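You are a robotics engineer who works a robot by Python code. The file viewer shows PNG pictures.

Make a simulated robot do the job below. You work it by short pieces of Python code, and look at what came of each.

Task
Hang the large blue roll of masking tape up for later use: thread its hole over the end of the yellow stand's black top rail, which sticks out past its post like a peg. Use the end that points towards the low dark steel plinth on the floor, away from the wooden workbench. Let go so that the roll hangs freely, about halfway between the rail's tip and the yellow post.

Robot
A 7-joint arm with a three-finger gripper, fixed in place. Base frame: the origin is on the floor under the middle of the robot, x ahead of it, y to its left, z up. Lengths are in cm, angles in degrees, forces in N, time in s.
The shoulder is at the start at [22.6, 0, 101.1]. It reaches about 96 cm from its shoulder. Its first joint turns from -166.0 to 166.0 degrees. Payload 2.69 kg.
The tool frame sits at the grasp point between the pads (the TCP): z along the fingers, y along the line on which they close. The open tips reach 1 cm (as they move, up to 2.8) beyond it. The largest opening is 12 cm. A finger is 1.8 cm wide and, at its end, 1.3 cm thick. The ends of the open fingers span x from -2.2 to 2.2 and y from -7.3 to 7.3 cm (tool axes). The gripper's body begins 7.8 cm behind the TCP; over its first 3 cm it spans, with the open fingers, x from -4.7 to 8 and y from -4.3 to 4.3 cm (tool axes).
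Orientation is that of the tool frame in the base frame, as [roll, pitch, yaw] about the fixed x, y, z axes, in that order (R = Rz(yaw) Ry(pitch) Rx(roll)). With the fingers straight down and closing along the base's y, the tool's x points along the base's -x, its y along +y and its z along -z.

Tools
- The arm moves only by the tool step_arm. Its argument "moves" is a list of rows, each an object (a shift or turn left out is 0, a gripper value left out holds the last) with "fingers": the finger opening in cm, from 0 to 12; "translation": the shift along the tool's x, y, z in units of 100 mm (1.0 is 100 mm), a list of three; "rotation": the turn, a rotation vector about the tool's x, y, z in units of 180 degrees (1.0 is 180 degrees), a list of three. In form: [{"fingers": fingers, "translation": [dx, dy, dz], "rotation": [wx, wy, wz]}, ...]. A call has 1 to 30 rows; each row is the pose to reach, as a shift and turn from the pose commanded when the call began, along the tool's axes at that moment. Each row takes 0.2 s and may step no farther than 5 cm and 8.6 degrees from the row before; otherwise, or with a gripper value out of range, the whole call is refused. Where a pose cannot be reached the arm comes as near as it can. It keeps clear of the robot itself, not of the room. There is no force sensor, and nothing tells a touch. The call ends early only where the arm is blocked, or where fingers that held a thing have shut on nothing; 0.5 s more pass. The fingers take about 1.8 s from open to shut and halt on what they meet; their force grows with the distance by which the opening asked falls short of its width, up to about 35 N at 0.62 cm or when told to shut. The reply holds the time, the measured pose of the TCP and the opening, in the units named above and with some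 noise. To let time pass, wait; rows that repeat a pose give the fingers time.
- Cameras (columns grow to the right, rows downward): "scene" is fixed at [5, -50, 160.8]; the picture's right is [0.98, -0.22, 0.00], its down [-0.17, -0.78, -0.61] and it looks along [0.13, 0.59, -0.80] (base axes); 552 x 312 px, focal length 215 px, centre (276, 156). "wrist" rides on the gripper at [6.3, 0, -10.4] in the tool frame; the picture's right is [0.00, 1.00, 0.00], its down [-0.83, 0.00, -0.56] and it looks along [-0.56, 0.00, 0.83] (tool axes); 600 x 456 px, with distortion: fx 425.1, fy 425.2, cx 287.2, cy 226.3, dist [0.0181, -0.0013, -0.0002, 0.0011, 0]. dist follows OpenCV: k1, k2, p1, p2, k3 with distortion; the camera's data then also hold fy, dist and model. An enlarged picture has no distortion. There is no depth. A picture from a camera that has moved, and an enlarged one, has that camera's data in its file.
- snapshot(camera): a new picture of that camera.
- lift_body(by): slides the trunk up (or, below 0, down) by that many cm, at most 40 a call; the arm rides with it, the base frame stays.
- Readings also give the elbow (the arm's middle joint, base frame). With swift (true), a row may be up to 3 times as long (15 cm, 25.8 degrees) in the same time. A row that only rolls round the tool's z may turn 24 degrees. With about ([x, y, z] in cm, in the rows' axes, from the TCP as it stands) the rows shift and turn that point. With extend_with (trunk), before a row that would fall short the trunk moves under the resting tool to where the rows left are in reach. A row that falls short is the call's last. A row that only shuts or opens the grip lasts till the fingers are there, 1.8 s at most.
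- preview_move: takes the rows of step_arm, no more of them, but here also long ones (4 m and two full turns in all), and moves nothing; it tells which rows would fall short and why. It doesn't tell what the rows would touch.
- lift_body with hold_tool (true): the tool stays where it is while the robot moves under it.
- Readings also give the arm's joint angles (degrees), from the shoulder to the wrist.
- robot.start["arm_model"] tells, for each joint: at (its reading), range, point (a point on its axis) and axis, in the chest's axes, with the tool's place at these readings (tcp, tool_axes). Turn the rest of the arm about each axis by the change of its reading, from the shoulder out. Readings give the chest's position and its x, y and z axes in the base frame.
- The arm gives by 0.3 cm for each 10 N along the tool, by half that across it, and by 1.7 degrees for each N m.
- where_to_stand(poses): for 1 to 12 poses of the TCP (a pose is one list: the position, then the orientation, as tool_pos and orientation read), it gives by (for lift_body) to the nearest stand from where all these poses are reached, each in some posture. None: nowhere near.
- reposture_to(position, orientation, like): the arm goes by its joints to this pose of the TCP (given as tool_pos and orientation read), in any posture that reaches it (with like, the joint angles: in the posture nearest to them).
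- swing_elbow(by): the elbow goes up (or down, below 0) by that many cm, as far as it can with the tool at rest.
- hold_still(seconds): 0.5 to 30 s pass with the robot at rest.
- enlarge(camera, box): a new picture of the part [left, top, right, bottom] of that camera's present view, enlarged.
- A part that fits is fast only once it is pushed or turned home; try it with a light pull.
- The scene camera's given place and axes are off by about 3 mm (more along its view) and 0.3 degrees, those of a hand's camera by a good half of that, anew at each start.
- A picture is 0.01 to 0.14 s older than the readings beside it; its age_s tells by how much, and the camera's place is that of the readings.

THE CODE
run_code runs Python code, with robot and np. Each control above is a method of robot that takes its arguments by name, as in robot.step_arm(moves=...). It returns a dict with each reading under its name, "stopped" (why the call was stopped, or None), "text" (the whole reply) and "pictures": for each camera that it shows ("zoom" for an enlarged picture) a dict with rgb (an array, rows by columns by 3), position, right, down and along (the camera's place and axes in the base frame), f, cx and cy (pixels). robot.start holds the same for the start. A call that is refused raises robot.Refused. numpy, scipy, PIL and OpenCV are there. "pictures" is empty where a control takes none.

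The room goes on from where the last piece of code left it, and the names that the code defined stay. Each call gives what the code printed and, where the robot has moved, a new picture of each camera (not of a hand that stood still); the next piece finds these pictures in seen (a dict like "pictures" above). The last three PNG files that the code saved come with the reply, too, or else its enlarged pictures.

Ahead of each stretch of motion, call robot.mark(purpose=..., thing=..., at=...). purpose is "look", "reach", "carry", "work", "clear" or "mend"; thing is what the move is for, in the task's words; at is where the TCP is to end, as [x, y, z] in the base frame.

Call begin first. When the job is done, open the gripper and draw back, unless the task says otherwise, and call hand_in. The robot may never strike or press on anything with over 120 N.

Request:
begin()

```text
The code runs in /workdir/runs/start0.
clock: 0.0
tool_pos: [42.76, -13.82, 117.88]
orientation: [-179.9, -0.1, -179.8]
finger_gap: 12.0
joint angles: [-42.1, 123.8, 38.1, 109.8, 34.5, 115.2, 82.0]
elbow: [45.19, 17.27, 123.51]
trunk travel left (down, up): [-58.8, 2.5]
chest position: [12.46, -0.04, 101.08]
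chest axes: [[1.0, 0.0004, 0.0], [-0.0004, 1.0, 0.0], [0.0, 0.0, 1.0]]
at 0 s; pictures: scene, wrist
```

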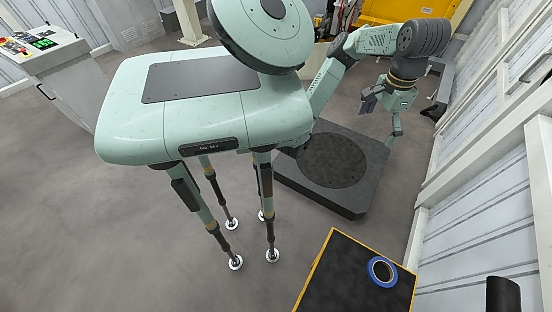

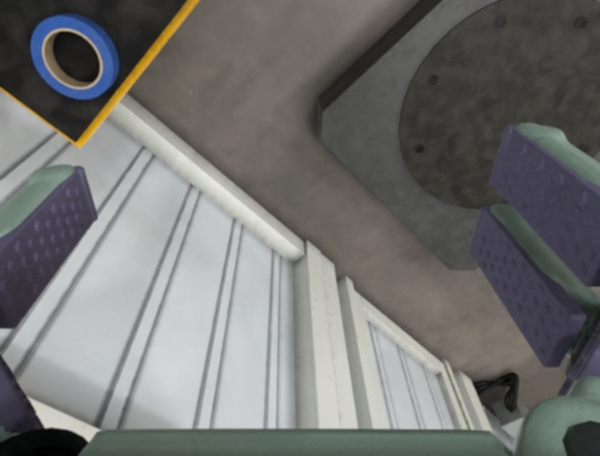

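```python
import json
s=robot.start
for k,v in s.items():
    if k!='pictures': print(k,':',v)
for c,p in s['pictures'].items():
    print(c,{k:(v if k!='rgb' else v.shape) for k,v in p.items()})
from PIL import Image
Image.fromarray(s['pictures']['scene']['rgb']).resize((1656,936),Image.LANCZOS).save('scene_big.png')
```

```text
stopped : None
text : clock: 0.0
tool_pos: [42.76, -13.82, 117.88]
orientation: [-179.9, -0.1, -179.8]
finger_gap: 12.0
joint angles: [-42.1, 123.8, 38.1, 109.8, 34.5, 115.2, 82.0]
elbow: [45.19, 17.27, 123.51]
trunk travel left (down, up): [-58.8, 2.5]
chest position: [12.46, -0.04, 101.08]
chest axes: [[1.0, 0.0004, 0.0], [-0.0004, 1.0, 0.0], [0.0, 0.0, 1.0]]
clock : 0.0
tool_pos : [42.76, -13.82, 117.88]
orientation : [-179.9, -0.1, -179.8]
finger_gap : 12.0
joint angles : [-42.1, 123.8, 38.1, 109.8, 34.5, 115.2, 82.0]
elbow : [45.19, 17.27, 123.51]
trunk travel left (down, up) : [-58.8, 2.5]
chest position : [12.46, -0.04, 101.08]
chest axes : [[1.0, 0.0004, 0.0], [-0.0004, 1.0, 0.0], [0.0, 0.0, 1.0]]
arm_model : {'at': [-42.13, 123.76, 38.09, 109.84, 34.51, 115.16, 81.99], 'range': [[-164.0, 164.0], [-66.0, 124.0], [-147.0, 147.0], [2.0, 147.0], [-164.0, 164.0], [-115.0, 115.0], [-172.0, 172.0]], 'point': [[10.0, 0.0, 10.0], [10.0, 0.0, 0.0], [16.66, 6.02, 6.0], [32.51, 17.43, 22.31], [33.23, 8.06, 29.86], [30.16, -13.86, 40.31], [30.16, -13.87, 33.31]], 'axis': [[0.0, 0.0, -1.0], [0.6708, -0.7416, 0.0], [0.6166, 0.5577, 0.5557], [0.7822, -0.3538, -0.5129], [-0.1251, -0.8956, 0.427], [0.9903, -0.1386, -0.0006], [-0.0009, -0.0019, -1.0]], 'slides': [False, False, False, False, False, False, False], 'tcp': [30.14, -13.91, 16.77], 'tool_axes': [[-1.0, -0.0006, 0.0009], [-0.0006, 1.0, -0.0019], [-0.0009, -0.0019, -1.0]]}
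scene {'position': array([  5. , -50. , 160.8]), 'right': array([ 0.976 , -0.2178,  0.    ]), 'down': array([-0.1731, -0.776 , -0.6065]), 'along': array([ 0.1321,  0.5919, -0.7951]), 'f': 214.6, 'cx': 276.0, 'cy': 156.0, 'age_s': 0.122, 'rgb': (312, 552, 3)}
wrist {'position': array([ 36.41, -14.03, 128.18]), 'right': array([-0.006 ,  1.    , -0.0012]), 'down': array([0.832 , 0.0057, 0.5548]), 'along': array([ 0.5548,  0.0023, -0.832 ]), 'f': 425.1, 'cx': 287.2, 'cy': 226.3, 'fy': 425.2, 'dist': array([ 0.0181, -0.0013, -0.0002,  0.0011,  0.    ]), 'model': 'radial', 'age_s': 0.04, 'rgb': (456, 600, 3)}
at 0 s; pictures: scene_big.png
```

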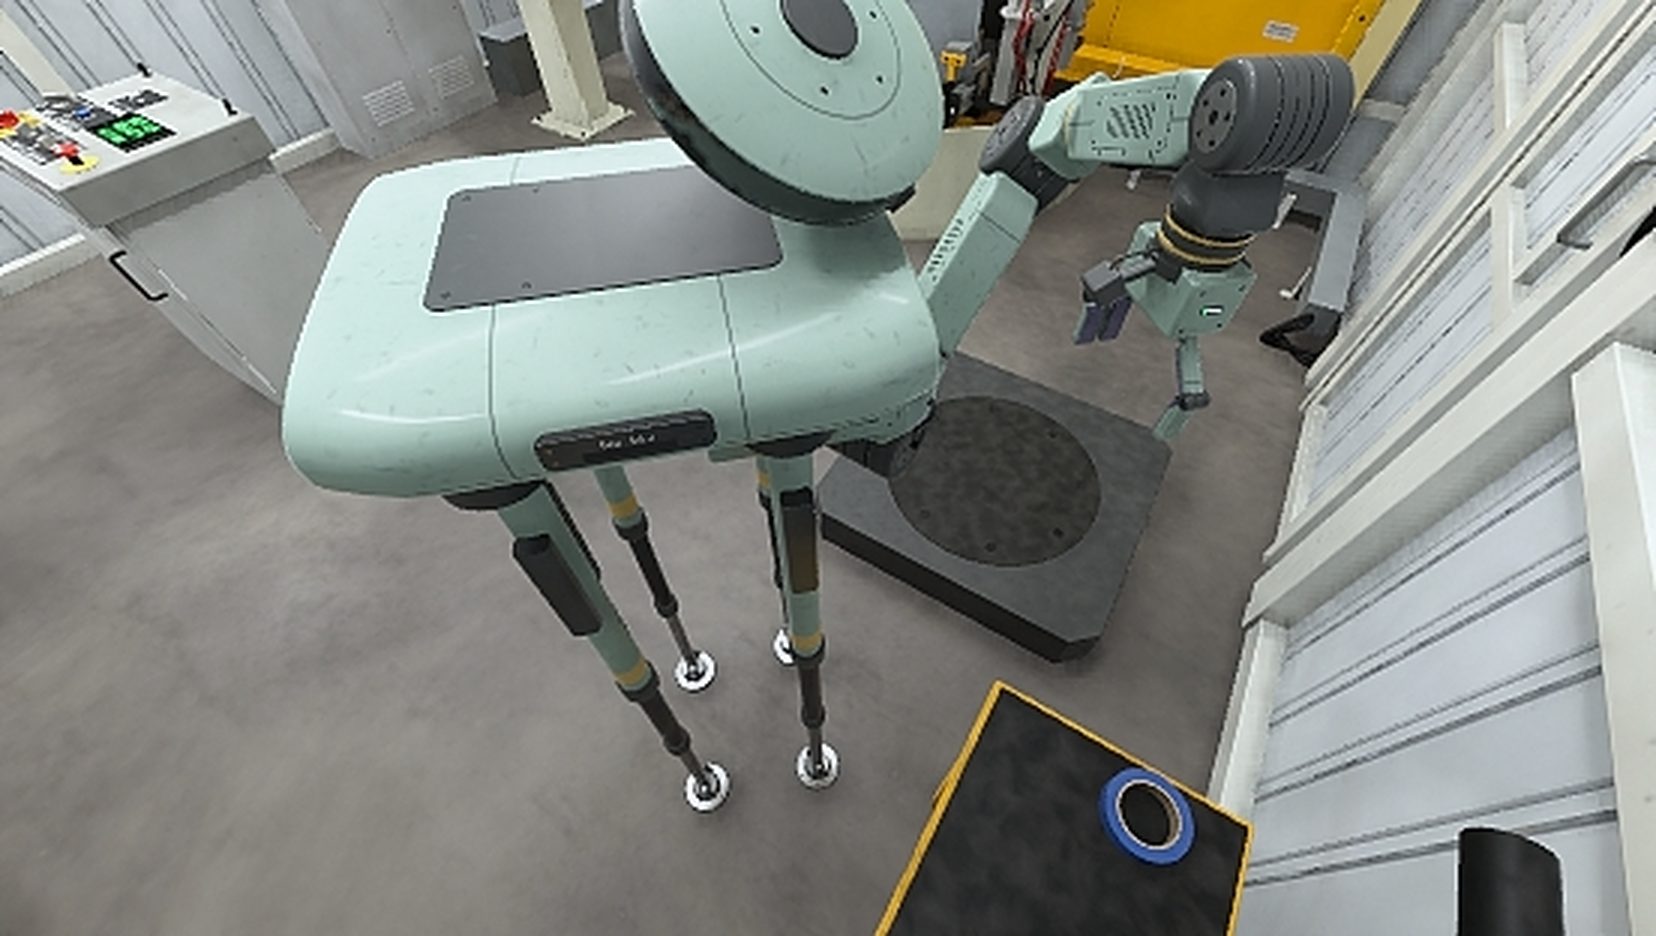

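```python
import cv2
def ray(p,u,v):
    if 'dist' in p and p.get('dist') is not None:
        K=np.array([[p['f'],0,p['cx']],[0,p.get('fy',p['f']),p['cy']],[0,0,1]])
        x,y=cv2.undistortPoints(np.array([[[u,v]]],float),K,np.array(p['dist'],float))[0,0]
    else:
        x=(u-p['cx'])/p['f']; y=(v-p['cy'])/p['f']
    d=np.array(p['along'])+x*np.array(p['right'])+y*np.array(p['down'])
    return np.array(p['position'],float),d/np.linalg.norm(d)
def tri(rs):
    A=np.zeros((3,3));b=np.zeros(3)
    for o,d in rs:
        M=np.eye(3)-np.outer(d,d);A+=M;b+=M@o
    X=np.linalg.solve(A,b)
    return X,[np.linalg.norm(np.cross(X-o,d)) for o,d in rs]
def proj(p,X):
    X=np.atleast_2d(X)-np.array(p['position'])
    x=X@np.array(p['right']);y=X@np.array(p['down']);z=X@np.array(p['along'])
    x=x/z;y=y/z
    if p.get('dist') is not None:
        k1,k2,p1,p2,k3=p['dist'];r2=x*x+y*y
        k=1+k1*r2+k2*r2**2+k3*r2**3
        x,y=x*k+2*p1*x*y+p2*(r2+2*x*x),y*k+p1*(r2+2*y*y)+2*p2*x*y
    return np.stack([p['cx']+p['f']*x,p['cy']+p.get('fy',p['f'])*y],-1)
S0=s['pictures']['scene'];W0=s['pictures']['wrist']
print(tri([ray(S0,382.7,271.5),ray(W0,73,57)]))
z1=robot.enlarge(camera='scene',box=[352,245,412,299])['pictures']['zoom']
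z2=robot.enlarge(camera='scene',box=[462,252,552,312])['pictures']['zoom']
z3=robot.enlarge(camera='wrist',box=[0,0,200,152])['pictures']['zoom']
for z in (z1,z2,z3): print({k:(v if k!='rgb' else v.shape) for k,v in z.items()})
```

```text
(array([ 50.1754897 , -44.37528037,  64.40722087]), [np.float64(0.11918273158123886), np.float64(0.11918273158121136)])
{'position': array([  5. , -50. , 160.8]), 'right': array([ 0.976 , -0.2178,  0.    ]), 'down': array([-0.1731, -0.776 , -0.6065]), 'along': array([ 0.1321,  0.5919, -0.7951]), 'f': 1239.8, 'cx': -336.4, 'cy': -514.2, 'age_s': 0.122, 'rgb': (312, 552, 3)}
{'position': array([  5. , -50. , 160.8]), 'right': array([ 0.976 , -0.2178,  0.    ]), 'down': array([-0.1731, -0.776 , -0.6065]), 'along': array([ 0.1321,  0.5919, -0.7951]), 'f': 1115.8, 'cx': -883.2, 'cy': -499.2, 'age_s': 0.122, 'rgb': (312, 552, 3)}
{'position': array([ 36.41, -14.03, 128.18]), 'right': array([-0.006 ,  1.    , -0.0012]), 'down': array([0.832 , 0.0057, 0.5548]), 'along': array([ 0.5548,  0.0023, -0.832 ]), 'f': 1273.6, 'cx': 857.6, 'cy': 674.1, 'age_s': 0.04, 'rgb': (453, 600, 3)}
at 0 s; pictures: 002_zoom.png, 003_zoom.png, 004_zoom.png
```

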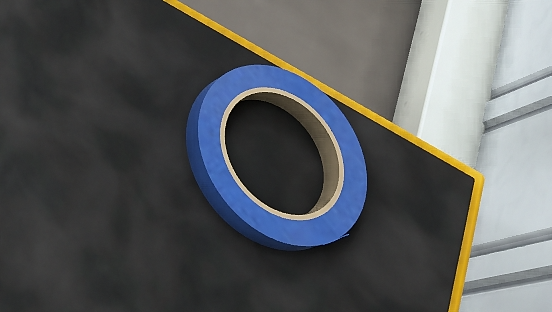

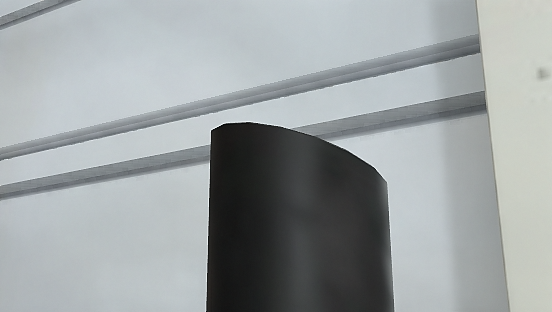

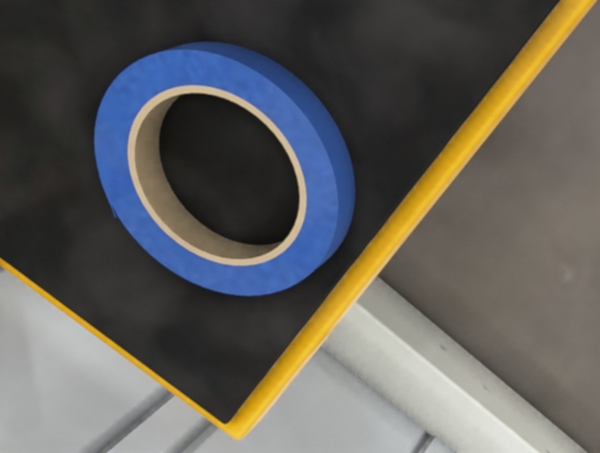

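```python
from scipy.optimize import least_squares
from scipy import ndimage as ndi
def masks(z):
    im=z['rgb'].astype(float)
    blue=(im[...,2]-im[...,0]>40)&(im[...,2]>50)
    lab,n=ndi.label(blue); i=np.argmax(np.bincount(lab.ravel())[1:])+1
    blue=lab==i
    cs,h=cv2.findContours(blue.astype(np.uint8),cv2.RETR_CCOMP,cv2.CHAIN_APPROX_NONE)
    cs=sorted(cs,key=len,reverse=True)
    return cs[0][:,0].astype(float),cs[1][:,0].astype(float)
def onplane(p,uv,z):
    out=[]
    for u,v in np.atleast_2d(uv):
        o,d=ray(p,u,v); out.append(o+d*(z-o[2])/d[2])
    return np.array(out)
o1,i1=masks(z1);o3,i3=masks(z3)
def res(q):
    r=[]
    for z,c in((z1,i1),(z3,i3)):
        P=onplane(z,c[::3],q[2]); r.append(np.hypot(P[:,0]-q[0],P[:,1]-q[1])-q[3])
    return np.concatenate(r)
f=least_squares(res,[50,-44,64,4],loss='soft_l1',f_scale=0.05);print(f.x,np.std(f.fun))
rc=f.x
for z,c in((z1,o1),(z3,o3)):
    P=onplane(z,c[::20],rc[2]); print(np.round(np.hypot(P[:,0]-rc[0],P[:,1]-rc[1]),2))
print('corner',tri([ray(z1,483,176),ray(z3,238,438)]))
for uv in [(333,227),(417,275),(292,311),(411,311)]:
    print(uv,onplane(S0,uv,62.3))
for uv in [(0,258),(238,438),(598,0)]:
    print(uv,onplane(z3,uv,62.3))
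print('plinth',onplane(S0,[(273,172),(352,213),(366,213),(390,150)],8))
print('wall foot',onplane(S0,[(403,262),(415,208),(434,135)],0))
# rail
a1=ray(z2,211,130)[1];a2=ray(z2,206.5,311)[1];b1=ray(z2,387,182)[1];b2=ray(z2,394,311)[1]
n1=np.cross(a1,a2);n1/=np.linalg.norm(n1);n2=np.cross(b1,b2);n2/=np.linalg.norm(n2)
dr=np.cross(n1,n2);print(dr/np.linalg.norm(dr),np.degrees(np.arccos(n1@n2)))
for n in (n1,n2):
    d=np.cross(n,[0,0,1]);print(d/np.linalg.norm(d))
print(ray(z2,299,156))
```

```text
[ 50.5525911  -44.50845699  64.60276873   4.14464896] 0.2446068379845714
[5.8  5.88 6.12 6.54 6.79 6.95 6.99 6.98 6.93 6.77 6.55 6.1  5.74 5.53
 5.4  5.34 5.15 5.09 5.04 5.05 5.1  5.18 5.24 5.28 5.45 5.64]
[5.87 5.65 5.55 5.56 5.57 5.58 5.6  5.6  5.63 5.63 5.69 5.74 5.67 5.67
 5.69 5.68 5.69 5.66 5.64 5.64 5.65 5.65 5.76 6.   6.2  6.35 6.46 6.51
 6.58 6.6  6.58 6.48 6.42 6.3  6.15 6.03 5.87]
corner (array([ 65.0634707 , -48.65652013,  61.28632925]), [np.float64(0.2264854846133906), np.float64(0.22648548461338222)])
(333, 227) [[ 38.04563378 -22.56844781  62.3       ]]
(417, 275) [[ 63.97204191 -48.39028445  62.3       ]]
(292, 311) [[ 11.37749594 -48.78773622  62.3       ]]
(411, 311) [[ 54.60738805 -58.43473468  62.3       ]]
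(0, 258) [[ 55.08607236 -57.81734591  62.3       ]]
(238, 438) [[ 64.86171861 -48.24767551  62.3       ]]
(598, 0) [[ 43.18039398 -26.00406713  62.3       ]]
plinth [[ 24.19278408  47.6618219    8.        ]
 [ 73.99711523  -0.67711634   8.        ]
 [ 84.17191923  -2.94768223   8.        ]
 [133.69981452  47.76938564   8.        ]]
wall foot [[ 96.68961408 -38.29160458   0.        ]
 [128.29365993  -5.14388078   0.        ]
 [194.62102319  60.91114881   0.        ]]
[-0.68827622 -0.72497421 -0.02623421] 4.3203920691805955
[ 0.70094283  0.71321746 -0.        ]
[ 0.70307221  0.71111846 -0.        ]
(array([  5. , -50. , 160.8]), array([ 0.67768809, -0.06017806, -0.73288297]))
at 0 s; pictures: none, as the robot has not moved
```

```python
from scipy.spatial.transform import Rotation as Rot, Slerp
def Rof(o): return Rot.from_euler('xyz',o,degrees=True).as_matrix()
def eul(R): return Rot.from_matrix(R).as_euler('xyz',degrees=True)
def Rz(a): return Rot.from_euler('z',a,degrees=True).as_matrix()
Rdown=np.diag([-1.,1,-1])
cur={'p':np.array(s['tool_pos']),'R':Rof(s['orientation'])}
def rows_of(poses,base=None):
    base=base or cur
    rows=[]
    for q in poses:
        p,R=q[0],q[1]
        r={'translation':(base['R'].T@(p-base['p'])/10).tolist(),'rotation':(Rot.from_matrix(base['R'].T@R).as_rotvec()/np.pi).tolist()}
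        if len(q)>2 and q[2] is not None: r['fingers']=float(q[2])
        rows.append(r)
    return rows
def steps(poses,base=None):
    base=base or cur
    P=[base['p']]+[q[0] for q in poses];Rs=[base['R']]+[q[1] for q in poses]
    return (np.round([np.linalg.norm(P[i+1]-P[i]) for i in range(len(poses))],1),np.round([np.degrees(Rot.from_matrix(Rs[i].T@Rs[i+1]).magnitude()) for i in range(len(poses))],1))
def sm(t): return t*t*(3-2*t)
def slerp(R0,R1,t): return R0@Rot.from_rotvec(Rot.from_matrix(R0.T@R1).as_rotvec()*t).as_matrix()
def line(p1,R1,n,g0=None,g1=None,base=None):
    base=base or cur
    out=[]
    for i in range(1,n+1):
        t=sm(i/n)
        out.append((base['p']+(np.array(p1)-base['p'])*t,slerp(base['R'],R1,t),None if g1 is None else g0+(g1-g0)*i/n))
    return out
def go(poses):
    r=robot.step_arm(moves=rows_of(poses))
    cur['p']=np.array(poses[-1][0],float);cur['R']=poses[-1][1].copy()
    print(r['text']);print('stopped',r['stopped'],'cmd',np.round(cur['p'],2),np.round(eul(cur['R']),1))
    return r
Rs0=Rof(s['orientation'])
camT={'position':Rs0.T@(W0['position']-np.array(s['tool_pos'])),**{k:Rs0.T@W0[k] for k in('right','down','along')}}
print(camT)
def wcam(p,R):
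    c={k:W0[k] for k in('f','fy','cx','cy','dist')}
    c['position']=p+R@camT['position']
    for k in('right','down','along'): c[k]=R@camT[k]
    return c
av=np.array([0.702,0.712,0]);av/=np.linalg.norm(av);nv=np.array([av[1],-av[0],0]);up=np.array([0,0,1.])
Rh=np.stack([-nv,-up,-av],1);print(np.linalg.det(Rh),eul(Rh))
ring=np.array([50.4,-44.5,64.5])
tip=np.array([34.5,-52.6,128.8])
for yaw in(-45,-70,-90,-110):
    Rg=Rz(yaw)@Rdown
    pg=ring+Rg[:,1]*4.7+[0,0,-0.5]
    P=[(pg+[0,0,12],Rg),(pg,Rg),(pg+[0,0,12],Rg),(tip+av*12-up*6,Rh),(tip-av*7-up*7,Rh)]
    print(yaw,robot.preview_move(moves=rows_of(P))['text'])
    for t in(0.3,0.5,1):
        c=wcam(cur['p']+(pg+[0,0,12]-cur['p'])*t,Rg)
        print('  ',t,np.round(proj(c,[[26,-61,62],[26,-61,85],ring,[56.5,-54.6,105]])).tolist())
```

```text
{'position': array([  6.36866156,  -0.20579031, -10.28855676]), 'right': array([ 2.50721381e-03,  1.00001543e+00, -5.40978375e-04]), 'down': array([-0.83104525,  0.0018249 , -0.55625533]), 'along': array([-0.55625592,  0.00181379,  0.83102852])}
0.9999999999999998 [-90.           0.         135.40519678]
-45 every row is in reach
   0.3 [[-34.0, 122.0], [-208.0, 218.0], [192.0, 171.0], [58.0, 590.0]]
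   0.5 [[-84.0, 100.0], [-364.0, 217.0], [193.0, 160.0], [-12.0, 790.0]]
   1 [[-430.0, -52.0], [3545877.0, 13704.0], [198.0, 92.0], [734.0, -1272.0]]
-70 every row is in reach
   0.3 [[73.0, 224.0], [-18.0, 345.0], [261.0, 191.0], [269.0, 605.0]]
   0.5 [[29.0, 219.0], [-116.0, 374.0], [253.0, 178.0], [254.0, 793.0]]
   1 [[-232.0, 190.0], [-1246.0, 712.0], [198.0, 92.0], [437.0, -1353.0]]
-90 every row is in reach
   0.3 [[162.0, 269.0], [113.0, 395.0], [317.0, 188.0], [434.0, 596.0]]
   0.5 [[122.0, 274.0], [41.0, 435.0], [301.0, 175.0], [460.0, 790.0]]
   1 [[-92.0, 297.0], [-657.0, 822.0], [198.0, 92.0], [190.0, -1370.0]]
-110 would fall short: row 1, 2, 3, 4 (row 1: joint 7 at its end (1 is at the shoulder); short by 6.9 cm and 14.0 degrees; another posture of the arm reaches the last pose; with extend_with the robot looks for a place from which the rows are in reach)
   0.3 [[250.0, 289.0], [236.0, 416.0], [371.0, 167.0], [617.0, 565.0]]
   0.5 [[213.0, 301.0], [180.0, 464.0], [348.0, 157.0], [703.0, 780.0]]
   1 [[34.0, 360.0], [-254.0, 831.0], [198.0, 92.0], [24.0, -1026.0]]
at 0 s; pictures: scene, wrist
```

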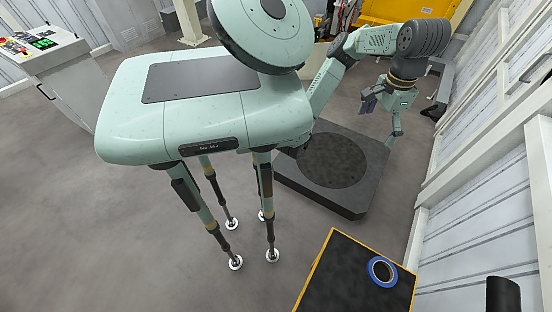

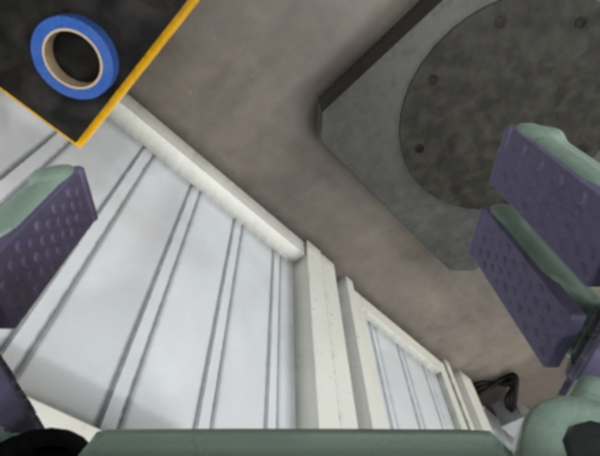

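```python
am=s['arm_model'];chest=np.array(s['chest position'])
def fk(q,pts=False):
    R=np.eye(3);t=np.zeros(3);P=[]
    for i in range(7):
        a=np.array(am['axis'][i]);a=a/np.linalg.norm(a);p=np.array(am['point'][i])
        P.append(R@p+t+chest)
        Ri=Rot.from_rotvec(a*np.radians(q[i]-am['at'][i])).as_matrix()
        t=t+R@(p-Ri@p);R=R@Ri
    out=(R@np.array(am['tcp'])+t+chest,R@np.array(am['tool_axes']).T)
    return out+(np.array(P),) if pts else out
lo,hi=np.array(am['range']).T
def ik(p,R,q0):
    def r(q):
        pp,RR=fk(q);return np.r_[pp-p,np.degrees(Rot.from_matrix(R.T@RR).as_rotvec())*0.5,(q-q0)*0.01]
    f=least_squares(r,np.clip(q0,lo+1e-3,hi-1e-3),bounds=(lo,hi));return f.x,np.linalg.norm(f.fun[:6])
for yaw in(-45,-70):
    Rg=Rz(yaw)@Rdown
    pg=ring+Rg[:,1]*4.7+[0,0,-0.5]
    P=[(pg+[0,0,12],Rg),(pg,Rg),(pg+[0,0,12],Rg),(tip+av*14-up*6,Rh),(tip-av*7-up*7,Rh)]
    q=np.array(am['at']);b=dict(cur)
    for p,R in P:
        for pp,RR,_ in line(p,R,12,base=b): q,e=ik(pp,RR,q)
        b={'p':p,'R':R};print(yaw,np.round(q),round(e,2),np.round(fk(q,True)[2][[3,5]]).tolist())
# core's top face (light tan)
def core(z):
    im=z['rgb'].astype(float)
    m=(im[...,0]>130)&(im[...,0]-im[...,2]>10)&(im[...,0]-im[...,2]<90)
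    o,_=masks(z);mm=np.zeros(m.shape,np.uint8);cv2.fillPoly(mm,[o.astype(np.int32)],1);mm=ndi.binary_erosion(mm,iterations=8)
    pts=np.argwhere(m&mm)[:,::-1]
    return cv2.convexHull(pts.astype(np.int32))[:,0].astype(float)
c1,c3=core(z1),core(z3)
def fitc(L,q0):
    def res(q):
        return np.concatenate([np.hypot(*(onplane(z,c,q[2])[:,:2]-q[:2]).T)-q[3] for z,c in L])
    f=least_squares(res,q0,loss='soft_l1',f_scale=0.05);return f.x,np.std(f.fun)
print(fitc([(z1,c1),(z3,c3)],[50,-44,64,4]))
```

```text
-45 [  3.  95.  97. 100.  86.  82. 122.] 0.0 [[58.0, -6.0, 104.0], [54.0, -41.0, 100.0]]
-45 [  5.  86. 106.  96.  96.  74. 122.] 0.0 [[58.0, -7.0, 98.0], [54.0, -41.0, 88.0]]
-45 [  3.  95.  97. 100.  86.  82. 122.] 0.0 [[58.0, -6.0, 104.0], [54.0, -41.0, 100.0]]
-45 [ -4.  80.  46. 101.  40.  58. 124.] 0.0 [[58.0, -0.0, 97.0], [61.0, -26.0, 123.0]]
-45 [ 14.  90.  58. 100.  52.  36. 117.] 0.0 [[57.0, -12.0, 103.0], [46.0, -41.0, 122.0]]
-70 [  5.  92.  94.  95.  88.  86. 149.] 0.0 [[58.0, -7.0, 102.0], [55.0, -43.0, 100.0]]
-70 [  7.  83. 103.  91.  97.  77. 150.] 0.0 [[57.0, -8.0, 96.0], [55.0, -43.0, 88.0]]
-70 [  5.  92.  94.  95.  88.  86. 149.] 0.0 [[58.0, -7.0, 102.0], [55.0, -43.0, 100.0]]
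-70 [ -5.  82.  47. 101.  38.  57. 125.] 0.0 [[59.0, 1.0, 98.0], [61.0, -26.0, 123.0]]
-70 [ 14.  91.  60. 100.  49.  34. 119.] 0.0 [[57.0, -11.0, 104.0], [46.0, -41.0, 122.0]]
(array([ 50.50644064, -44.45687347,  64.67063197,   4.06132516]), np.float64(0.23870068801286706))
at 0 s; pictures: none, as the robot has not moved
```

```python
Rg=Rz(-70)@Rdown
ring=np.array([50.5,-44.5,64.6])
pg=ring+Rg[:,1]*4.7+[0,0,-0.5]
robot.mark(purpose='reach',thing='large blue roll of masking tape',at=pg.tolist())
p1=cur['p']+(pg+[0,0,12]-cur['p'])*0.33
P=line(p1,Rg,13,12,5.5);print(steps(P))
r=go(P)
```

```text
(array([0.3, 0.8, 1.2, 1.6, 1.8, 1.9, 2. , 1.9, 1.8, 1.6, 1.2, 0.8, 0.3]), array([1.2, 3.3, 5. , 6.4, 7.3, 7.9, 8.1, 7.9, 7.3, 6.4, 5. , 3.3, 1.2]))
clock: 3.0
tool_pos: [46.68, -23.56, 104.01]
orientation: [179.9, -0.2, 109.9]
finger_gap: 5.49
joint angles: [-21.2, 109.5, 56.6, 118.4, 55.4, 107.5, 141.6]
elbow: [54.83, 8.96, 114.77]
joints allow a turn about the tool's z of: [30.0, -320.0]
trunk travel left (down, up): [-58.8, 2.5]
chest position: [12.46, -0.06, 101.09]
chest axes: [[1.0, 0.0, -0.0001], [0.0, 1.0, 0.0001], [0.0001, -0.0001, 1.0]]
stopped None cmd [ 46.77 -23.41 104.09] [-180.    0.  110.]
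at 3 s; pictures: scene, wrist
```

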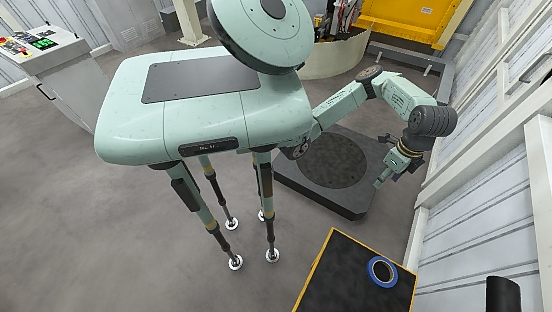

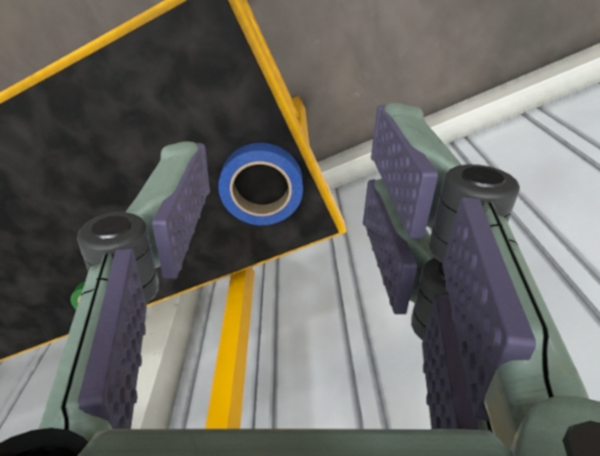

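```python
W1=seen['wrist']
z4=robot.enlarge(camera='wrist',box=[190,130,330,236])['pictures']['zoom']
z5=robot.enlarge(camera='wrist',box=[120,250,360,432])['pictures']['zoom']
c4=core(z4)
print(fitc([(z3,c3),(z4,c4)],[50,-44,64,4]),fitc([(z1,c1),(z4,c4)],[50,-44,64,4]))
def an(P): 
    P=np.atleast_2d(P);return np.round(np.stack([P@av,P@nv,P[:,2]],1),2)
print('corner',tri([ray(W1,345,232),ray(z3,238,438),ray(z1,483,176)]))
for uv in[(231,274),(246,270),(254,267),(345,232),(0,361),(0,97)]:
    X=onplane(W1,uv,62);print(uv,X,an(X))
o,d=ray(z2,299,156)
for t in(44,55,65,70,75,80,85):
    X=o+d*t;print(t,np.round(X,1),an(X),2*np.linalg.norm(np.cross(d*t,av))*np.sin(np.radians(2.16)),proj(W1,X))
print(an(ring))
```

```text
(array([ 50.41558783, -44.12746069,  65.43509494,   3.99729536]), np.float64(0.015890631426272568)) (array([ 50.4466849 , -44.48707041,  64.69752129,   4.04210655]), np.float64(0.2094528666813323))
corner (array([ 64.99832913, -48.66182549,  61.47220612]), [np.float64(0.10846269558006075), np.float64(0.20413634150517834), np.float64(0.26589171279680235)])
(231, 274) [[ 51.10068124 -62.14661486  62.        ]] [[-8.38 80.02 62.  ]]
(246, 270) [[ 53.11233282 -60.53564569  62.        ]] [[-5.82 80.32 62.  ]]
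(254, 267) [[ 54.12129336 -59.51739921  62.        ]] [[-4.38 80.33 62.  ]]
(345, 232) [[ 64.84940958 -48.47185648  62.        ]] [[11.01 80.21 62.  ]]
(0, 361) [[ 16.54266403 -97.00113444  62.        ]] [[-57.46  79.88  62.  ]]
(0, 97) [[ 16.88660222 -44.69774401  62.        ]] [[-19.97  43.41  62.  ]]
44 [ 34.8 -52.6 128.6] [[-13.04  61.76 128.55]] 2.9897736481413273 [[  9873.65317974 -14421.0476591 ]]
55 [ 42.3 -53.3 120.5] [[ -8.28  67.53 120.49]] 3.737217060176659 [[-207.83525622 1288.01837979]]
65 [ 49.  -53.9 113.2] [[ -3.95  72.78 113.16]] 4.416711071117869 [[114.99049435 839.69559438]]
70 [ 52.4 -54.2 109.5] [[ -1.79  75.4  109.5 ]] 4.756458076588475 [[197.90045165 723.88903038]]
75 [ 55.8 -54.5 105.8] [[  0.38  78.03 105.83]] 5.096205082059081 [[257.34830442 641.26104446]]
80 [ 59.2 -54.8 102.2] [[  2.54  80.65 102.17]] 5.435952087529686 [[302.15883612 579.31053034]]
85 [ 62.6 -55.1  98.5] [[ 4.71 83.28 98.5 ]] 5.775699093000291 [[337.21727483 531.0823333 ]]
[[ 3.77 67.2  64.6 ]]
at 3 s; pictures: 012_zoom.png, 013_zoom.png
```

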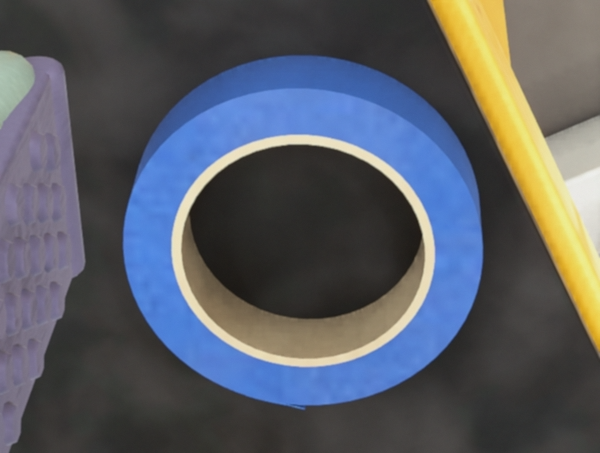

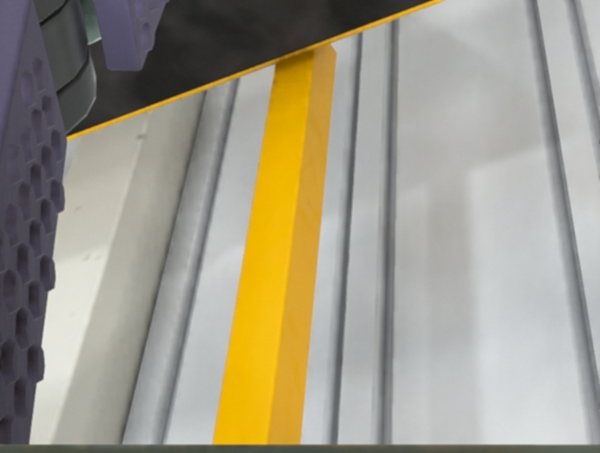

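```python
E=[((275,65),(213,441)),((314,52),(267,441)),((337,50),(302,441))]
for e in E:
    o,d1=ray(z5,*e[0]);_,d2=ray(z5,*e[1])
    n=np.cross(d1,d2);n/=np.linalg.norm(n);print('normal',an(n*100))
    for nn in(80.2,82.8):
        print(nn,[an(o+d*(nn-o@nv)/(d@nv)) for d in(d1,d2)])
print(an(W1['position']),an(S0['position']))
def X(a,n,z): return av*a+nv*n+up*z
for zz in(62,70,80,90,100): print(zz,proj(S0,X(-5.8,81.5,zz)),proj(W0,X(-5.8,81.5,zz)))
z6=robot.enlarge(camera='scene',box=[380,215,552,312])['pictures']['zoom']
z7=robot.enlarge(camera='wrist',box=[200,0,400,180])['pictures']['zoom']
z8=robot.enlarge(camera='wrist',box=[0,200,300,440])['pictures']['zoom']
```

```text
normal [[-80.11 -59.85   0.58]]
80.2 [array([[-8.62, 80.2 , 62.19]]), array([[-8.43, 80.2 , 87.65]])]
82.8 [array([[-10.59,  82.8 ,  58.42]]), array([[-10.39,  82.8 ,  85.72]])]
normal [[-83.1  -55.62   0.52]]
80.2 [array([[-5.77, 80.2 , 62.37]]), array([[-5.61, 80.2 , 88.38]])]
82.8 [array([[-7.53, 82.8 , 58.61]]), array([[-7.36, 82.8 , 86.5 ]])]
normal [[-85.02 -52.63   0.74]]
80.2 [array([[-4.08, 80.2 , 63.05]]), array([[-3.86, 80.2 , 88.83]])]
82.8 [array([[-5.72, 82.8 , 59.34]]), array([[-5.48, 82.8 , 86.99]])]
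[[ 18.65  44.21 114.36]] [[-32.09  38.66 160.8 ]]
62 [[413.74018352 321.13010372]] [[-26.6737145   77.68599659]]
70 [[425.9180901  321.25687253]] [[-63.25689991  93.27649172]]
80 [[444.54485791 321.45077228]] [[-123.17962515  118.68094754]]
90 [[468.4569176  321.69969054]] [[-208.18352211  154.48207208]]
100 [[500.2757122  322.03091583]] [[-338.33795949  208.93942268]]
at 3 s; pictures: 014_zoom.png, 015_zoom.png, 016_zoom.png
```

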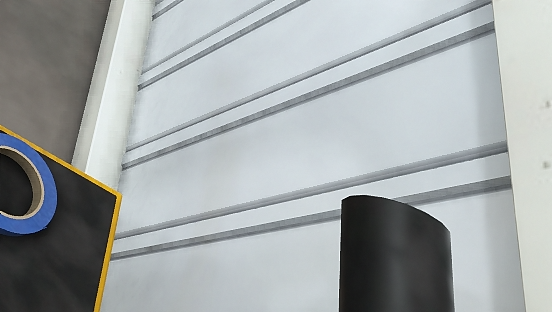

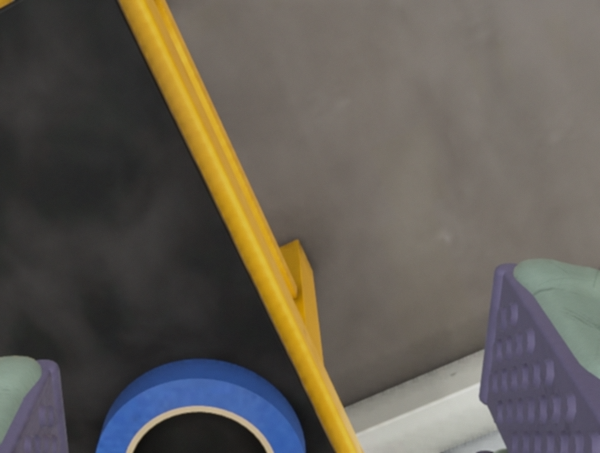

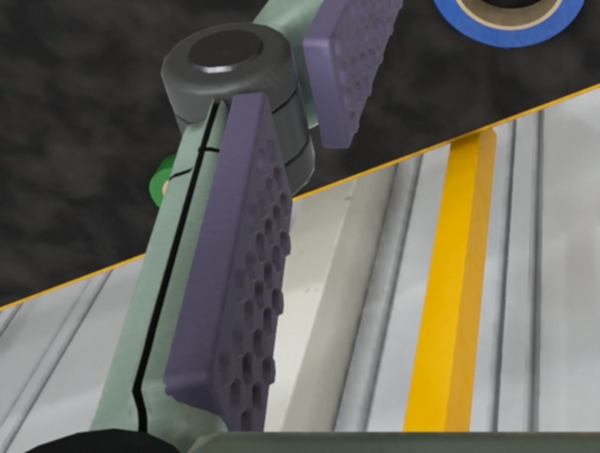

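```python
z9=robot.enlarge(camera='scene',box=[475,268,535,302])['pictures']['zoom']
im=z9['rgb'].astype(float).mean(2)
m=im<115;lab,n=ndi.label(ndi.binary_opening(m,iterations=3));m=lab==lab[-5,276]
cols=np.where(m[-5])[0];print(cols.min(),cols.max())
pts=[(u,np.argmax(m[:,u])-0.5) for u in range(cols.min(),cols.max(),6)]
Q=[]
for u,v in pts:
    o,d=ray(z9,u,v);Xx=o+d*(3-o@av)/(d@av);Q.append(an(Xx)[0]);print(u,v,Q[-1])
Q=np.array(Q)
img=np.full((600,600,3),255,np.uint8)
for q in Q: cv2.circle(img,(int(300+(q[1]-81.5)*70),int(300-(q[2]-101.5)*70)),3,(0,0,0),-1)
cv2.circle(img,(300,300),int(2.75*70),(255,0,0),1)
Image.fromarray(img).save('sec.png');Image.fromarray(z9['rgb']).save('z9.png')
```

```text
100 422
100 279.5 [ 3.   85.9  88.95]
106 83.5 [ 3.   78.82 99.75]
112 79.5 [  3.    78.73 100.09]
118 76.5 [  3.    78.67 100.38]
124 73.5 [  3.    78.62 100.67]
130 71.5 [  3.    78.59 100.91]
136 70.5 [  3.    78.6  101.11]
142 69.5 [  3.    78.61 101.3 ]
148 69.5 [  3.    78.65 101.44]
154 69.5 [  3.    78.69 101.58]
160 68.5 [  3.    78.69 101.77]
166 68.5 [  3.    78.73 101.91]
172 68.5 [  3.    78.77 102.05]
178 68.5 [  3.    78.81 102.19]
184 69.5 [  3.    78.88 102.29]
190 70.5 [  3.    78.95 102.38]
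196 71.5 [  3.    79.02 102.47]
202 72.5 [  3.    79.08 102.57]
208 73.5 [  3.    79.15 102.66]
214 74.5 [  3.    79.22 102.75]
220 74.5 [  3.    79.26 102.89]
226 75.5 [  3.    79.32 102.98]
232 77.5 [  3.    79.42 103.02]
238 79.5 [  3.    79.52 103.07]
244 80.5 [  3.    79.59 103.16]
250 82.5 [  3.    79.68 103.21]
256 83.5 [  3.    79.75 103.3 ]
262 85.5 [  3.    79.85 103.34]
268 87.5 [  3.    79.94 103.39]
274 89.5 [  3.    80.04 103.44]
280 90.5 [  3.    80.11 103.52]
286 92.5 [  3.    80.2  103.57]
292 94.5 [  3.    80.3  103.62]
298 96.5 [  3.    80.39 103.66]
304 99.5 [  3.    80.52 103.66]
310 102.5 [  3.    80.65 103.66]
316 105.5 [  3.    80.77 103.67]
322 107.5 [  3.    80.87 103.71]
328 110.5 [  3.    80.99 103.71]
334 113.5 [  3.    81.12 103.71]
340 115.5 [  3.    81.21 103.76]
346 118.5 [  3.    81.34 103.76]
352 122.5 [  3.    81.49 103.72]
358 126.5 [  3.    81.65 103.68]
364 130.5 [  3.    81.8  103.64]
370 133.5 [  3.    81.93 103.64]
376 137.5 [  3.    82.08 103.6 ]
382 141.5 [  3.    82.24 103.56]
388 145.5 [  3.    82.39 103.51]
394 150.5 [  3.    82.58 103.43]
400 156.5 [  3.   82.8 103.3]
406 164.5 [  3.    83.08 103.09]
412 184.5 [  3.    83.76 102.35]
418 225.5 [  3.    85.15 100.65]
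at 3 s; pictures: sec.png, z9.png
```

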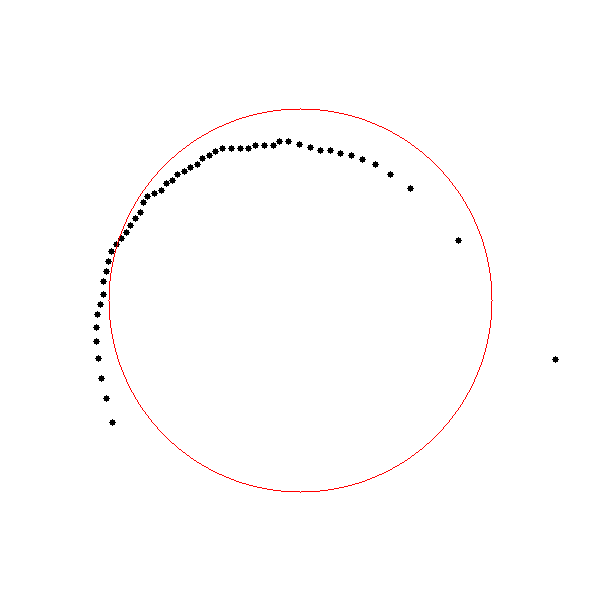

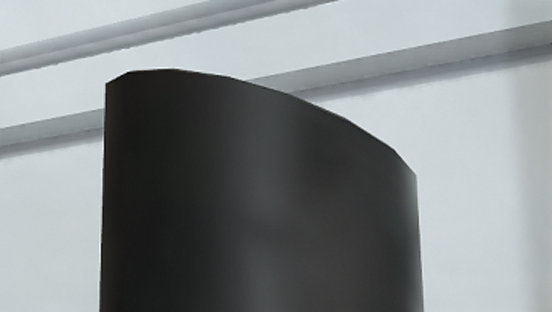

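```python
ring=np.array([50.42,-44.3,65.0])
robot.mark(purpose='reach',thing='large blue roll of masking tape',at=[50.42,-44.3,64.3])
P=line([50.42,-44.3,70.5],Rg,14,5.5,12);print(steps(P))
P=[(p,R,min(12,5.5+6.5*(i+1)/9)) for i,(p,R,g) in enumerate(P)]
print(robot.preview_move(moves=rows_of(P))['text'])
r=go(P)
```

```text
(array([0.6, 1.6, 2.5, 3.2, 3.7, 4.1, 4.2, 4.2, 4.1, 3.7, 3.2, 2.5, 1.6,
       0.6]), array([0., 0., 0., 0., 0., 0., 0., 0., 0., 0., 0., 0., 0., 0.]))
every row is in reach
clock: 6.3
tool_pos: [50.35, -44.4, 70.46]
orientation: [179.8, -0.1, 109.8]
finger_gap: 11.98
joint angles: [9.5, 88.1, 98.5, 97.3, 93.0, 81.9, 143.1]
elbow: [57.48, -9.7, 99.78]
joints allow a turn about the tool's z of: [20.0, -320.0]
trunk travel left (down, up): [-58.8, 2.5]
chest position: [12.46, -0.05, 101.09]
chest axes: [[1.0, 0.0, 0.0], [0.0, 1.0, -0.0001], [0.0, 0.0001, 1.0]]
stopped None cmd [ 50.42 -44.3   70.5 ] [-180.    0.  110.]
at 6 s; pictures: scene, wrist
```

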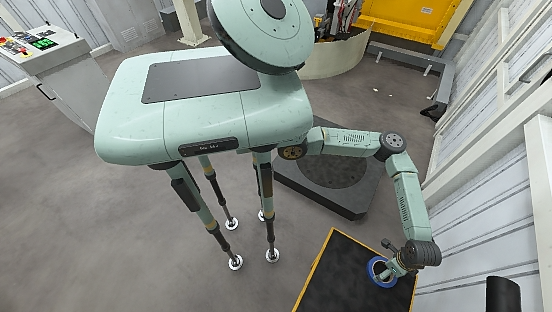

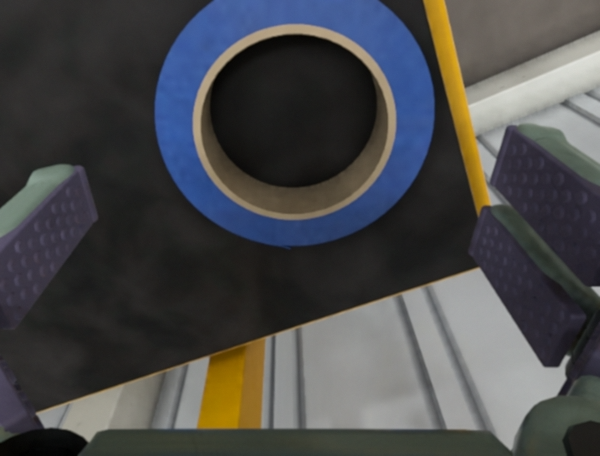

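```python
W2=seen['wrist'];r2=r
def edgepts(z,c,rad,zz,fn,half=0.35,angs=np.arange(0,360,5)):
    im=fn(z['rgb'].astype(float));im=ndi.gaussian_filter(im,0.8);out=[]
    for t in np.radians(angs):
        rr=np.linspace(rad-half,rad+half,71)
        uv=proj(z,np.stack([c[0]+rr*np.cos(t),c[1]+rr*np.sin(t),rr*0+zz],1))
        if uv.min()<2 or uv[:,0].max()>im.shape[1]-3 or uv[:,1].max()>im.shape[0]-3: continue
        v=ndi.map_coordinates(im,[uv[:,1],uv[:,0]],order=1);g=ndi.gaussian_filter1d(np.gradient(v),2)
        out.append(uv[np.argmax(g)])
    return np.array(out)
bl=lambda im: im[...,2]-im[...,0]
man=np.array([(193,120),(397,120),(295,24),(295,220)],float)
q,_=fitc([(z3,c3),(z4,c4),(W2,np.repeat(man,8,0))],[50,-44,64,4]);print(q,_)
e2=edgepts(W2,q,q[3],q[2],bl);e3=edgepts(z3,q,q[3],q[2],bl);e4=edgepts(z4,q,q[3],q[2],bl)
for L in([(z3,e3),(z4,e4),(W2,e2)],[(z3,e3),(W2,e2)],[(z4,e4),(W2,e2)]): q,sd=fitc(L,q);print(q,sd)
def circ(P):
    f=least_squares(lambda c:np.hypot(*(P[:,:2]-c[:2]).T)-c[2],np.r_[P[:,:2].mean(0),4],loss='soft_l1',f_scale=0.03);return np.round(f.x,3)
eo=edgepts(W2,q,5.5,q[2],lambda im:-bl(im))
for zz in(64.6,65,65.4):
    print(zz,[circ(onplane(z,e,zz)) for z,e in((z3,e3),(z4,e4),(W2,e2))],'outer',circ(onplane(W2,eo,zz)))
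print('inner',circ(onplane(W2,[(202,120),(389,120),(295,35),(295,214)],q[2])))
for zz in(62,62.3,62.6,62.9): print(zz,np.hypot(*(onplane(W2,[(211,108),(377,108),(295,186.5)],zz)[:,:2]-q[:2]).T))
# finger tips in the tool frame
Tc=wcam(np.zeros(3),np.eye(3))
for uv in[(82,167),(98,217),(508,126),(491,178),(483,208),(470,250)]:
    o,d=ray(Tc,*uv);yy=6*np.sign(d[1]);print(uv,np.round(o+d*(yy-o[1])/d[1],2))
R2=Rof(r2['orientation']);print(R2.T@(W2['position']-r2['tool_pos']),R2.T@W2['along'])
```

```text
[ 50.51762393 -44.42046129  64.85059247   4.03164379] 0.04860594292123013
[ 50.56890597 -44.53716294  64.57480321   4.07821468] 0.06602470849804444
[ 50.6365283  -44.58089395  64.38216214   4.09224325] 0.05493848318229519
[ 50.54256915 -44.50607194  64.59331612   4.05065335] 0.06629334305906481
64.6 [array([ 50.614, -44.538,   4.107]), array([ 50.505, -44.57 ,   4.093]), array([ 50.575, -44.443,   4.01 ])] outer [ 50.576 -44.451   5.474]
65 [array([ 50.525, -44.346,   4.082]), array([ 50.458, -44.354,   4.06 ]), array([ 50.514, -44.296,   3.911])] outer [ 50.515 -44.304   5.338]
65.4 [array([ 50.436, -44.154,   4.056]), array([ 50.41 , -44.139,   4.027]), array([ 50.454, -44.149,   3.811])] outer [ 50.454 -44.157   5.202]
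inner [ 50.642 -44.456   3.692]
62 [3.61166954 3.79577253 3.69272779]
62.3 [3.56634033 3.73977199 3.53016886]
62.6 [3.52404359 3.68670741 3.36761064]
62.9 [3.48488971 3.6367073  3.20505324]
(82, 167) [ 1.03 -6.    0.68]
(98, 217) [-0.69 -6.    0.76]
(508, 126) [2.04 6.   1.25]
(491, 178) [0.38 6.   1.31]
(483, 208) [-0.64  6.    1.24]
(470, 250) [-2.31  6.    1.26]
[  6.28340466  -0.06807932 -10.21934886] [-5.57450410e-01  1.43278638e-04  8.30233889e-01]
at 6 s; pictures: none, as the robot has not moved
```

```python
zs=[robot.enlarge(camera='wrist',box=[130,0,460,252])['pictures']['zoom'] for _ in range(3)]
for z in zs: print(z['position'],z['along'],z['right'])
z10=dict(zs[-1])
for k in('position','right','down','along'): z10[k]=np.mean([z[k] for z in zs],0)
q=np.array([50.575,-44.443,64.6,4.02])
e10=edgepts(z10,q,q[3],q[2],bl,0.2);eo=edgepts(z10,q,5.47,q[2],lambda im:-bl(im),0.2)
ei=edgepts(z10,q,3.7,q[2],lambda im:im.mean(2),0.15)
for zz in(63.8,64.1,64.4,64.7):
    print(zz,[circ(onplane(z,e,zz)) for z,e in((z3,e3),(z4,e4),(z10,e10))],'outer',circ(onplane(z10,eo,zz)),'inner',circ(onplane(z10,ei,zz)))
# bottom edge of the hole
eb=edgepts(z10,q,3.7,62.4,lambda im:im.mean(2),0.4,np.arange(220,360,5))
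for zz in(61.4,61.7,62,62.3): print(zz,circ(onplane(z10,eb,zz)))
im=z10['rgb'].copy()
for e in(e10,eo,ei,eb):
    for u,v in e: cv2.circle(im,(int(round(u)),int(round(v))),1,(255,0,0),-1)
Image.fromarray(im).save('fit.png')
for uv in[(40,410),(478,269)]:
    print([an(onplane(W2,uv,zz))[0,1] for zz in(61,61.5,62,62.5)])
for uv in[(200,286),(338,235)]:
    print([an(onplane(W1,uv,zz))[0,1] for zz in(61,61.5,62,62.5)])
```

```text
[ 48.13 -38.54  80.69] [ 0.1912 -0.5221 -0.8312] [9.394e-01 3.428e-01 8.000e-04]
[ 48.13 -38.54  80.69] [ 0.1912 -0.5221 -0.8312] [9.394e-01 3.428e-01 8.000e-04]
[ 48.13 -38.54  80.69] [ 0.1912 -0.5221 -0.8312] [9.394e-01 3.428e-01 8.000e-04]
63.8 [array([ 50.793, -44.922,   4.159]), array([ 50.601, -45.001,   4.159]), array([ 50.705, -44.737,   4.206])] outer [ 50.704 -44.744   5.74 ] inner [ 50.707 -44.739   3.884]
64.1 [array([ 50.726, -44.778,   4.14 ]), array([ 50.565, -44.839,   4.134]), array([ 50.659, -44.627,   4.131])] outer [ 50.658 -44.634   5.638] inner [ 50.661 -44.629   3.815]
64.4 [array([ 50.659, -44.634,   4.12 ]), array([ 50.529, -44.678,   4.11 ]), array([ 50.613, -44.517,   4.056])] outer [ 50.613 -44.524   5.536] inner [ 50.615 -44.519   3.746]
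64.7 [array([ 50.592, -44.49 ,   4.101]), array([ 50.493, -44.516,   4.085]), array([ 50.567, -44.407,   3.982])] outer [ 50.567 -44.413   5.434] inner [ 50.57  -44.409   3.677]
61.4 [ 50.671 -44.687   3.851]
61.7 [ 50.632 -44.592   3.791]
62 [ 50.592 -44.496   3.731]
62.3 [ 50.553 -44.401   3.671]
[np.float64(80.5), np.float64(80.01), np.float64(79.52), np.float64(79.04)]
[np.float64(80.86), np.float64(80.37), np.float64(79.87), np.float64(79.38)]
[np.float64(80.75), np.float64(80.41), np.float64(80.07), np.float64(79.73)]
[np.float64(80.96), np.float64(80.62), np.float64(80.27), np.float64(79.93)]
at 6 s; pictures: fit.png
```

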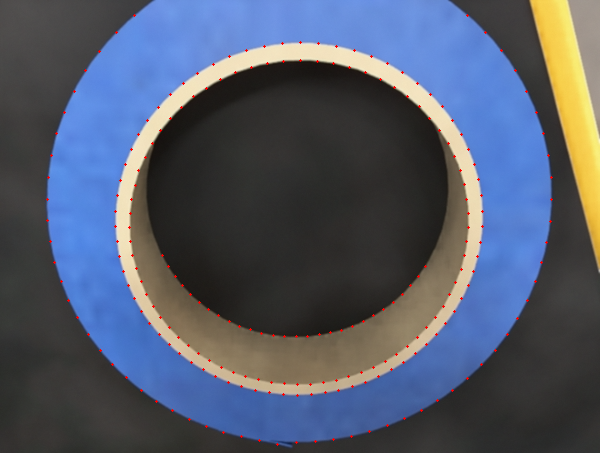

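```python
robot.mark(purpose='reach',thing='large blue roll of masking tape',at=[50.73,-44.5,63.2])
r=go(line([50.73,-44.5,65.5],Rg,4))
```

```text
clock: 7.5
tool_pos: [50.68, -44.53, 65.53]
orientation: [-179.9, 0.0, 109.8]
finger_gap: 11.98
joint angles: [10.4, 84.5, 102.5, 94.5, 96.6, 78.1, 144.1]
elbow: [57.04, -9.72, 97.01]
joints allow a turn about the tool's z of: [20.0, -330.0]
trunk travel left (down, up): [-58.8, 2.5]
chest position: [12.46, -0.05, 101.09]
chest axes: [[1.0, 0.0, 0.0], [0.0, 1.0, 0.0], [0.0, 0.0, 1.0]]
stopped None cmd [ 50.73 -44.5   65.5 ] [-180.    0.  110.]
at 8 s; pictures: scene, wrist
```

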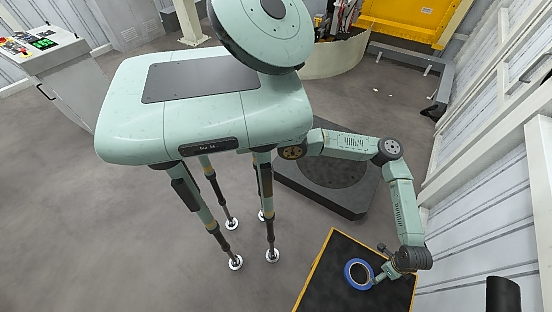

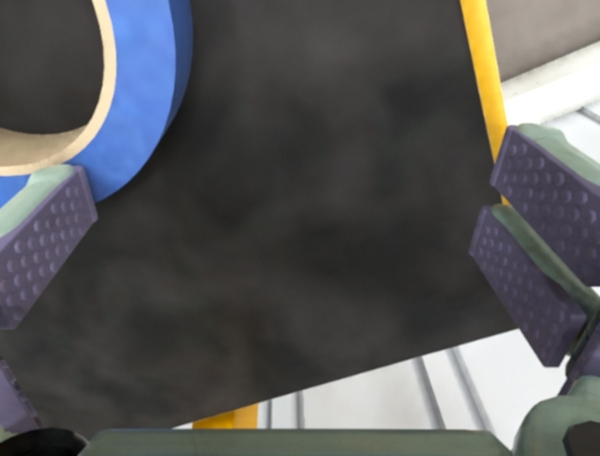

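```python
W3=seen['wrist']
z11=robot.enlarge(camera='scene',box=[330,245,420,299])['pictures']['zoom']
z12=robot.enlarge(camera='wrist',box=[0,0,300,228])['pictures']['zoom']
man=np.array([(108,2),(117,50),(112,100),(92,138),(60,164),(4,176)],float)
q=circ(onplane(W3,man,64.1));print(q)
e12=edgepts(z12,q,q[2],64.1,bl,0.2,np.arange(-85,30,3));print(len(e12),circ(onplane(z12,e12,64.1)))
def circ_r(P,rad,c0):
    f=least_squares(lambda c:np.hypot(*(P[:,:2]-c[:2]).T)-rad,c0[:2],loss='soft_l1',f_scale=0.03);return np.round(f.x,3),np.median(np.abs(f.fun))
print(circ_r(onplane(z12,e12,64.1),4.131,q))
q1=circ(onplane(z1,c1,64.1));e1=edgepts(z1,q1,q1[2],64.1,bl);q1=circ(onplane(z1,e1,64.1))
g=onplane(S0,(359.5,274),64.1)[0]
e11=edgepts(z11,g,4.1,64.1,bl,0.7);q11=circ(onplane(z11,e11,64.1));e11=edgepts(z11,q11,4.1,64.1,bl,0.3);q11=circ(onplane(z11,e11,64.1))
print(q1,q11,np.array([50.66,-44.63])+q11[:2]-q1[:2])
```

```text
[ 40.777 -43.276   4.335]
32 [ 41.002 -43.263   4.066]
(array([ 40.928, -43.229]), np.float64(0.06712112032031081))
[ 50.32  -44.233   4.128] [ 40.383 -42.916   4.128] [ 40.723 -43.313]
at 8 s; pictures: 026_zoom.png, 027_zoom.png
```

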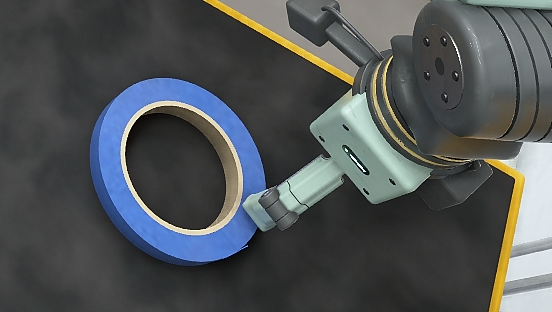

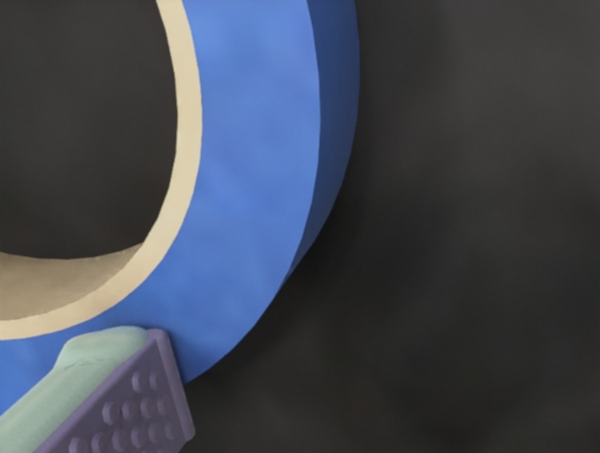

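```python
robot.mark(purpose='reach',thing='large blue roll of masking tape',at=[40.9,-43.22,63.2])
p0=cur['p'].copy();p1=np.array([40.9,-43.22,65.9]);n=7
P=[(p0+(p1-p0)*sm(i/n)+up*1.6*np.sin(np.pi*i/n),Rg,None) for i in range(1,n+1)]
r=go(P)
```

```text
clock: 9.5
tool_pos: [40.81, -43.21, 65.72]
orientation: [180.0, 0.0, 109.8]
finger_gap: 11.98
joint angles: [13.5, 84.9, 103.8, 107.3, 99.2, 78.6, 128.0]
elbow: [56.71, -11.61, 97.13]
joints allow a turn about the tool's z of: [40.0, -310.0]
trunk travel left (down, up): [-58.8, 2.5]
chest position: [12.46, -0.05, 101.09]
chest axes: [[1.0, 0.0, 0.0], [0.0, 1.0, 0.0], [0.0, 0.0, 1.0]]
stopped None cmd [ 40.9  -43.22  65.9 ] [180.   0. 110.]
at 10 s; pictures: scene, wrist
```

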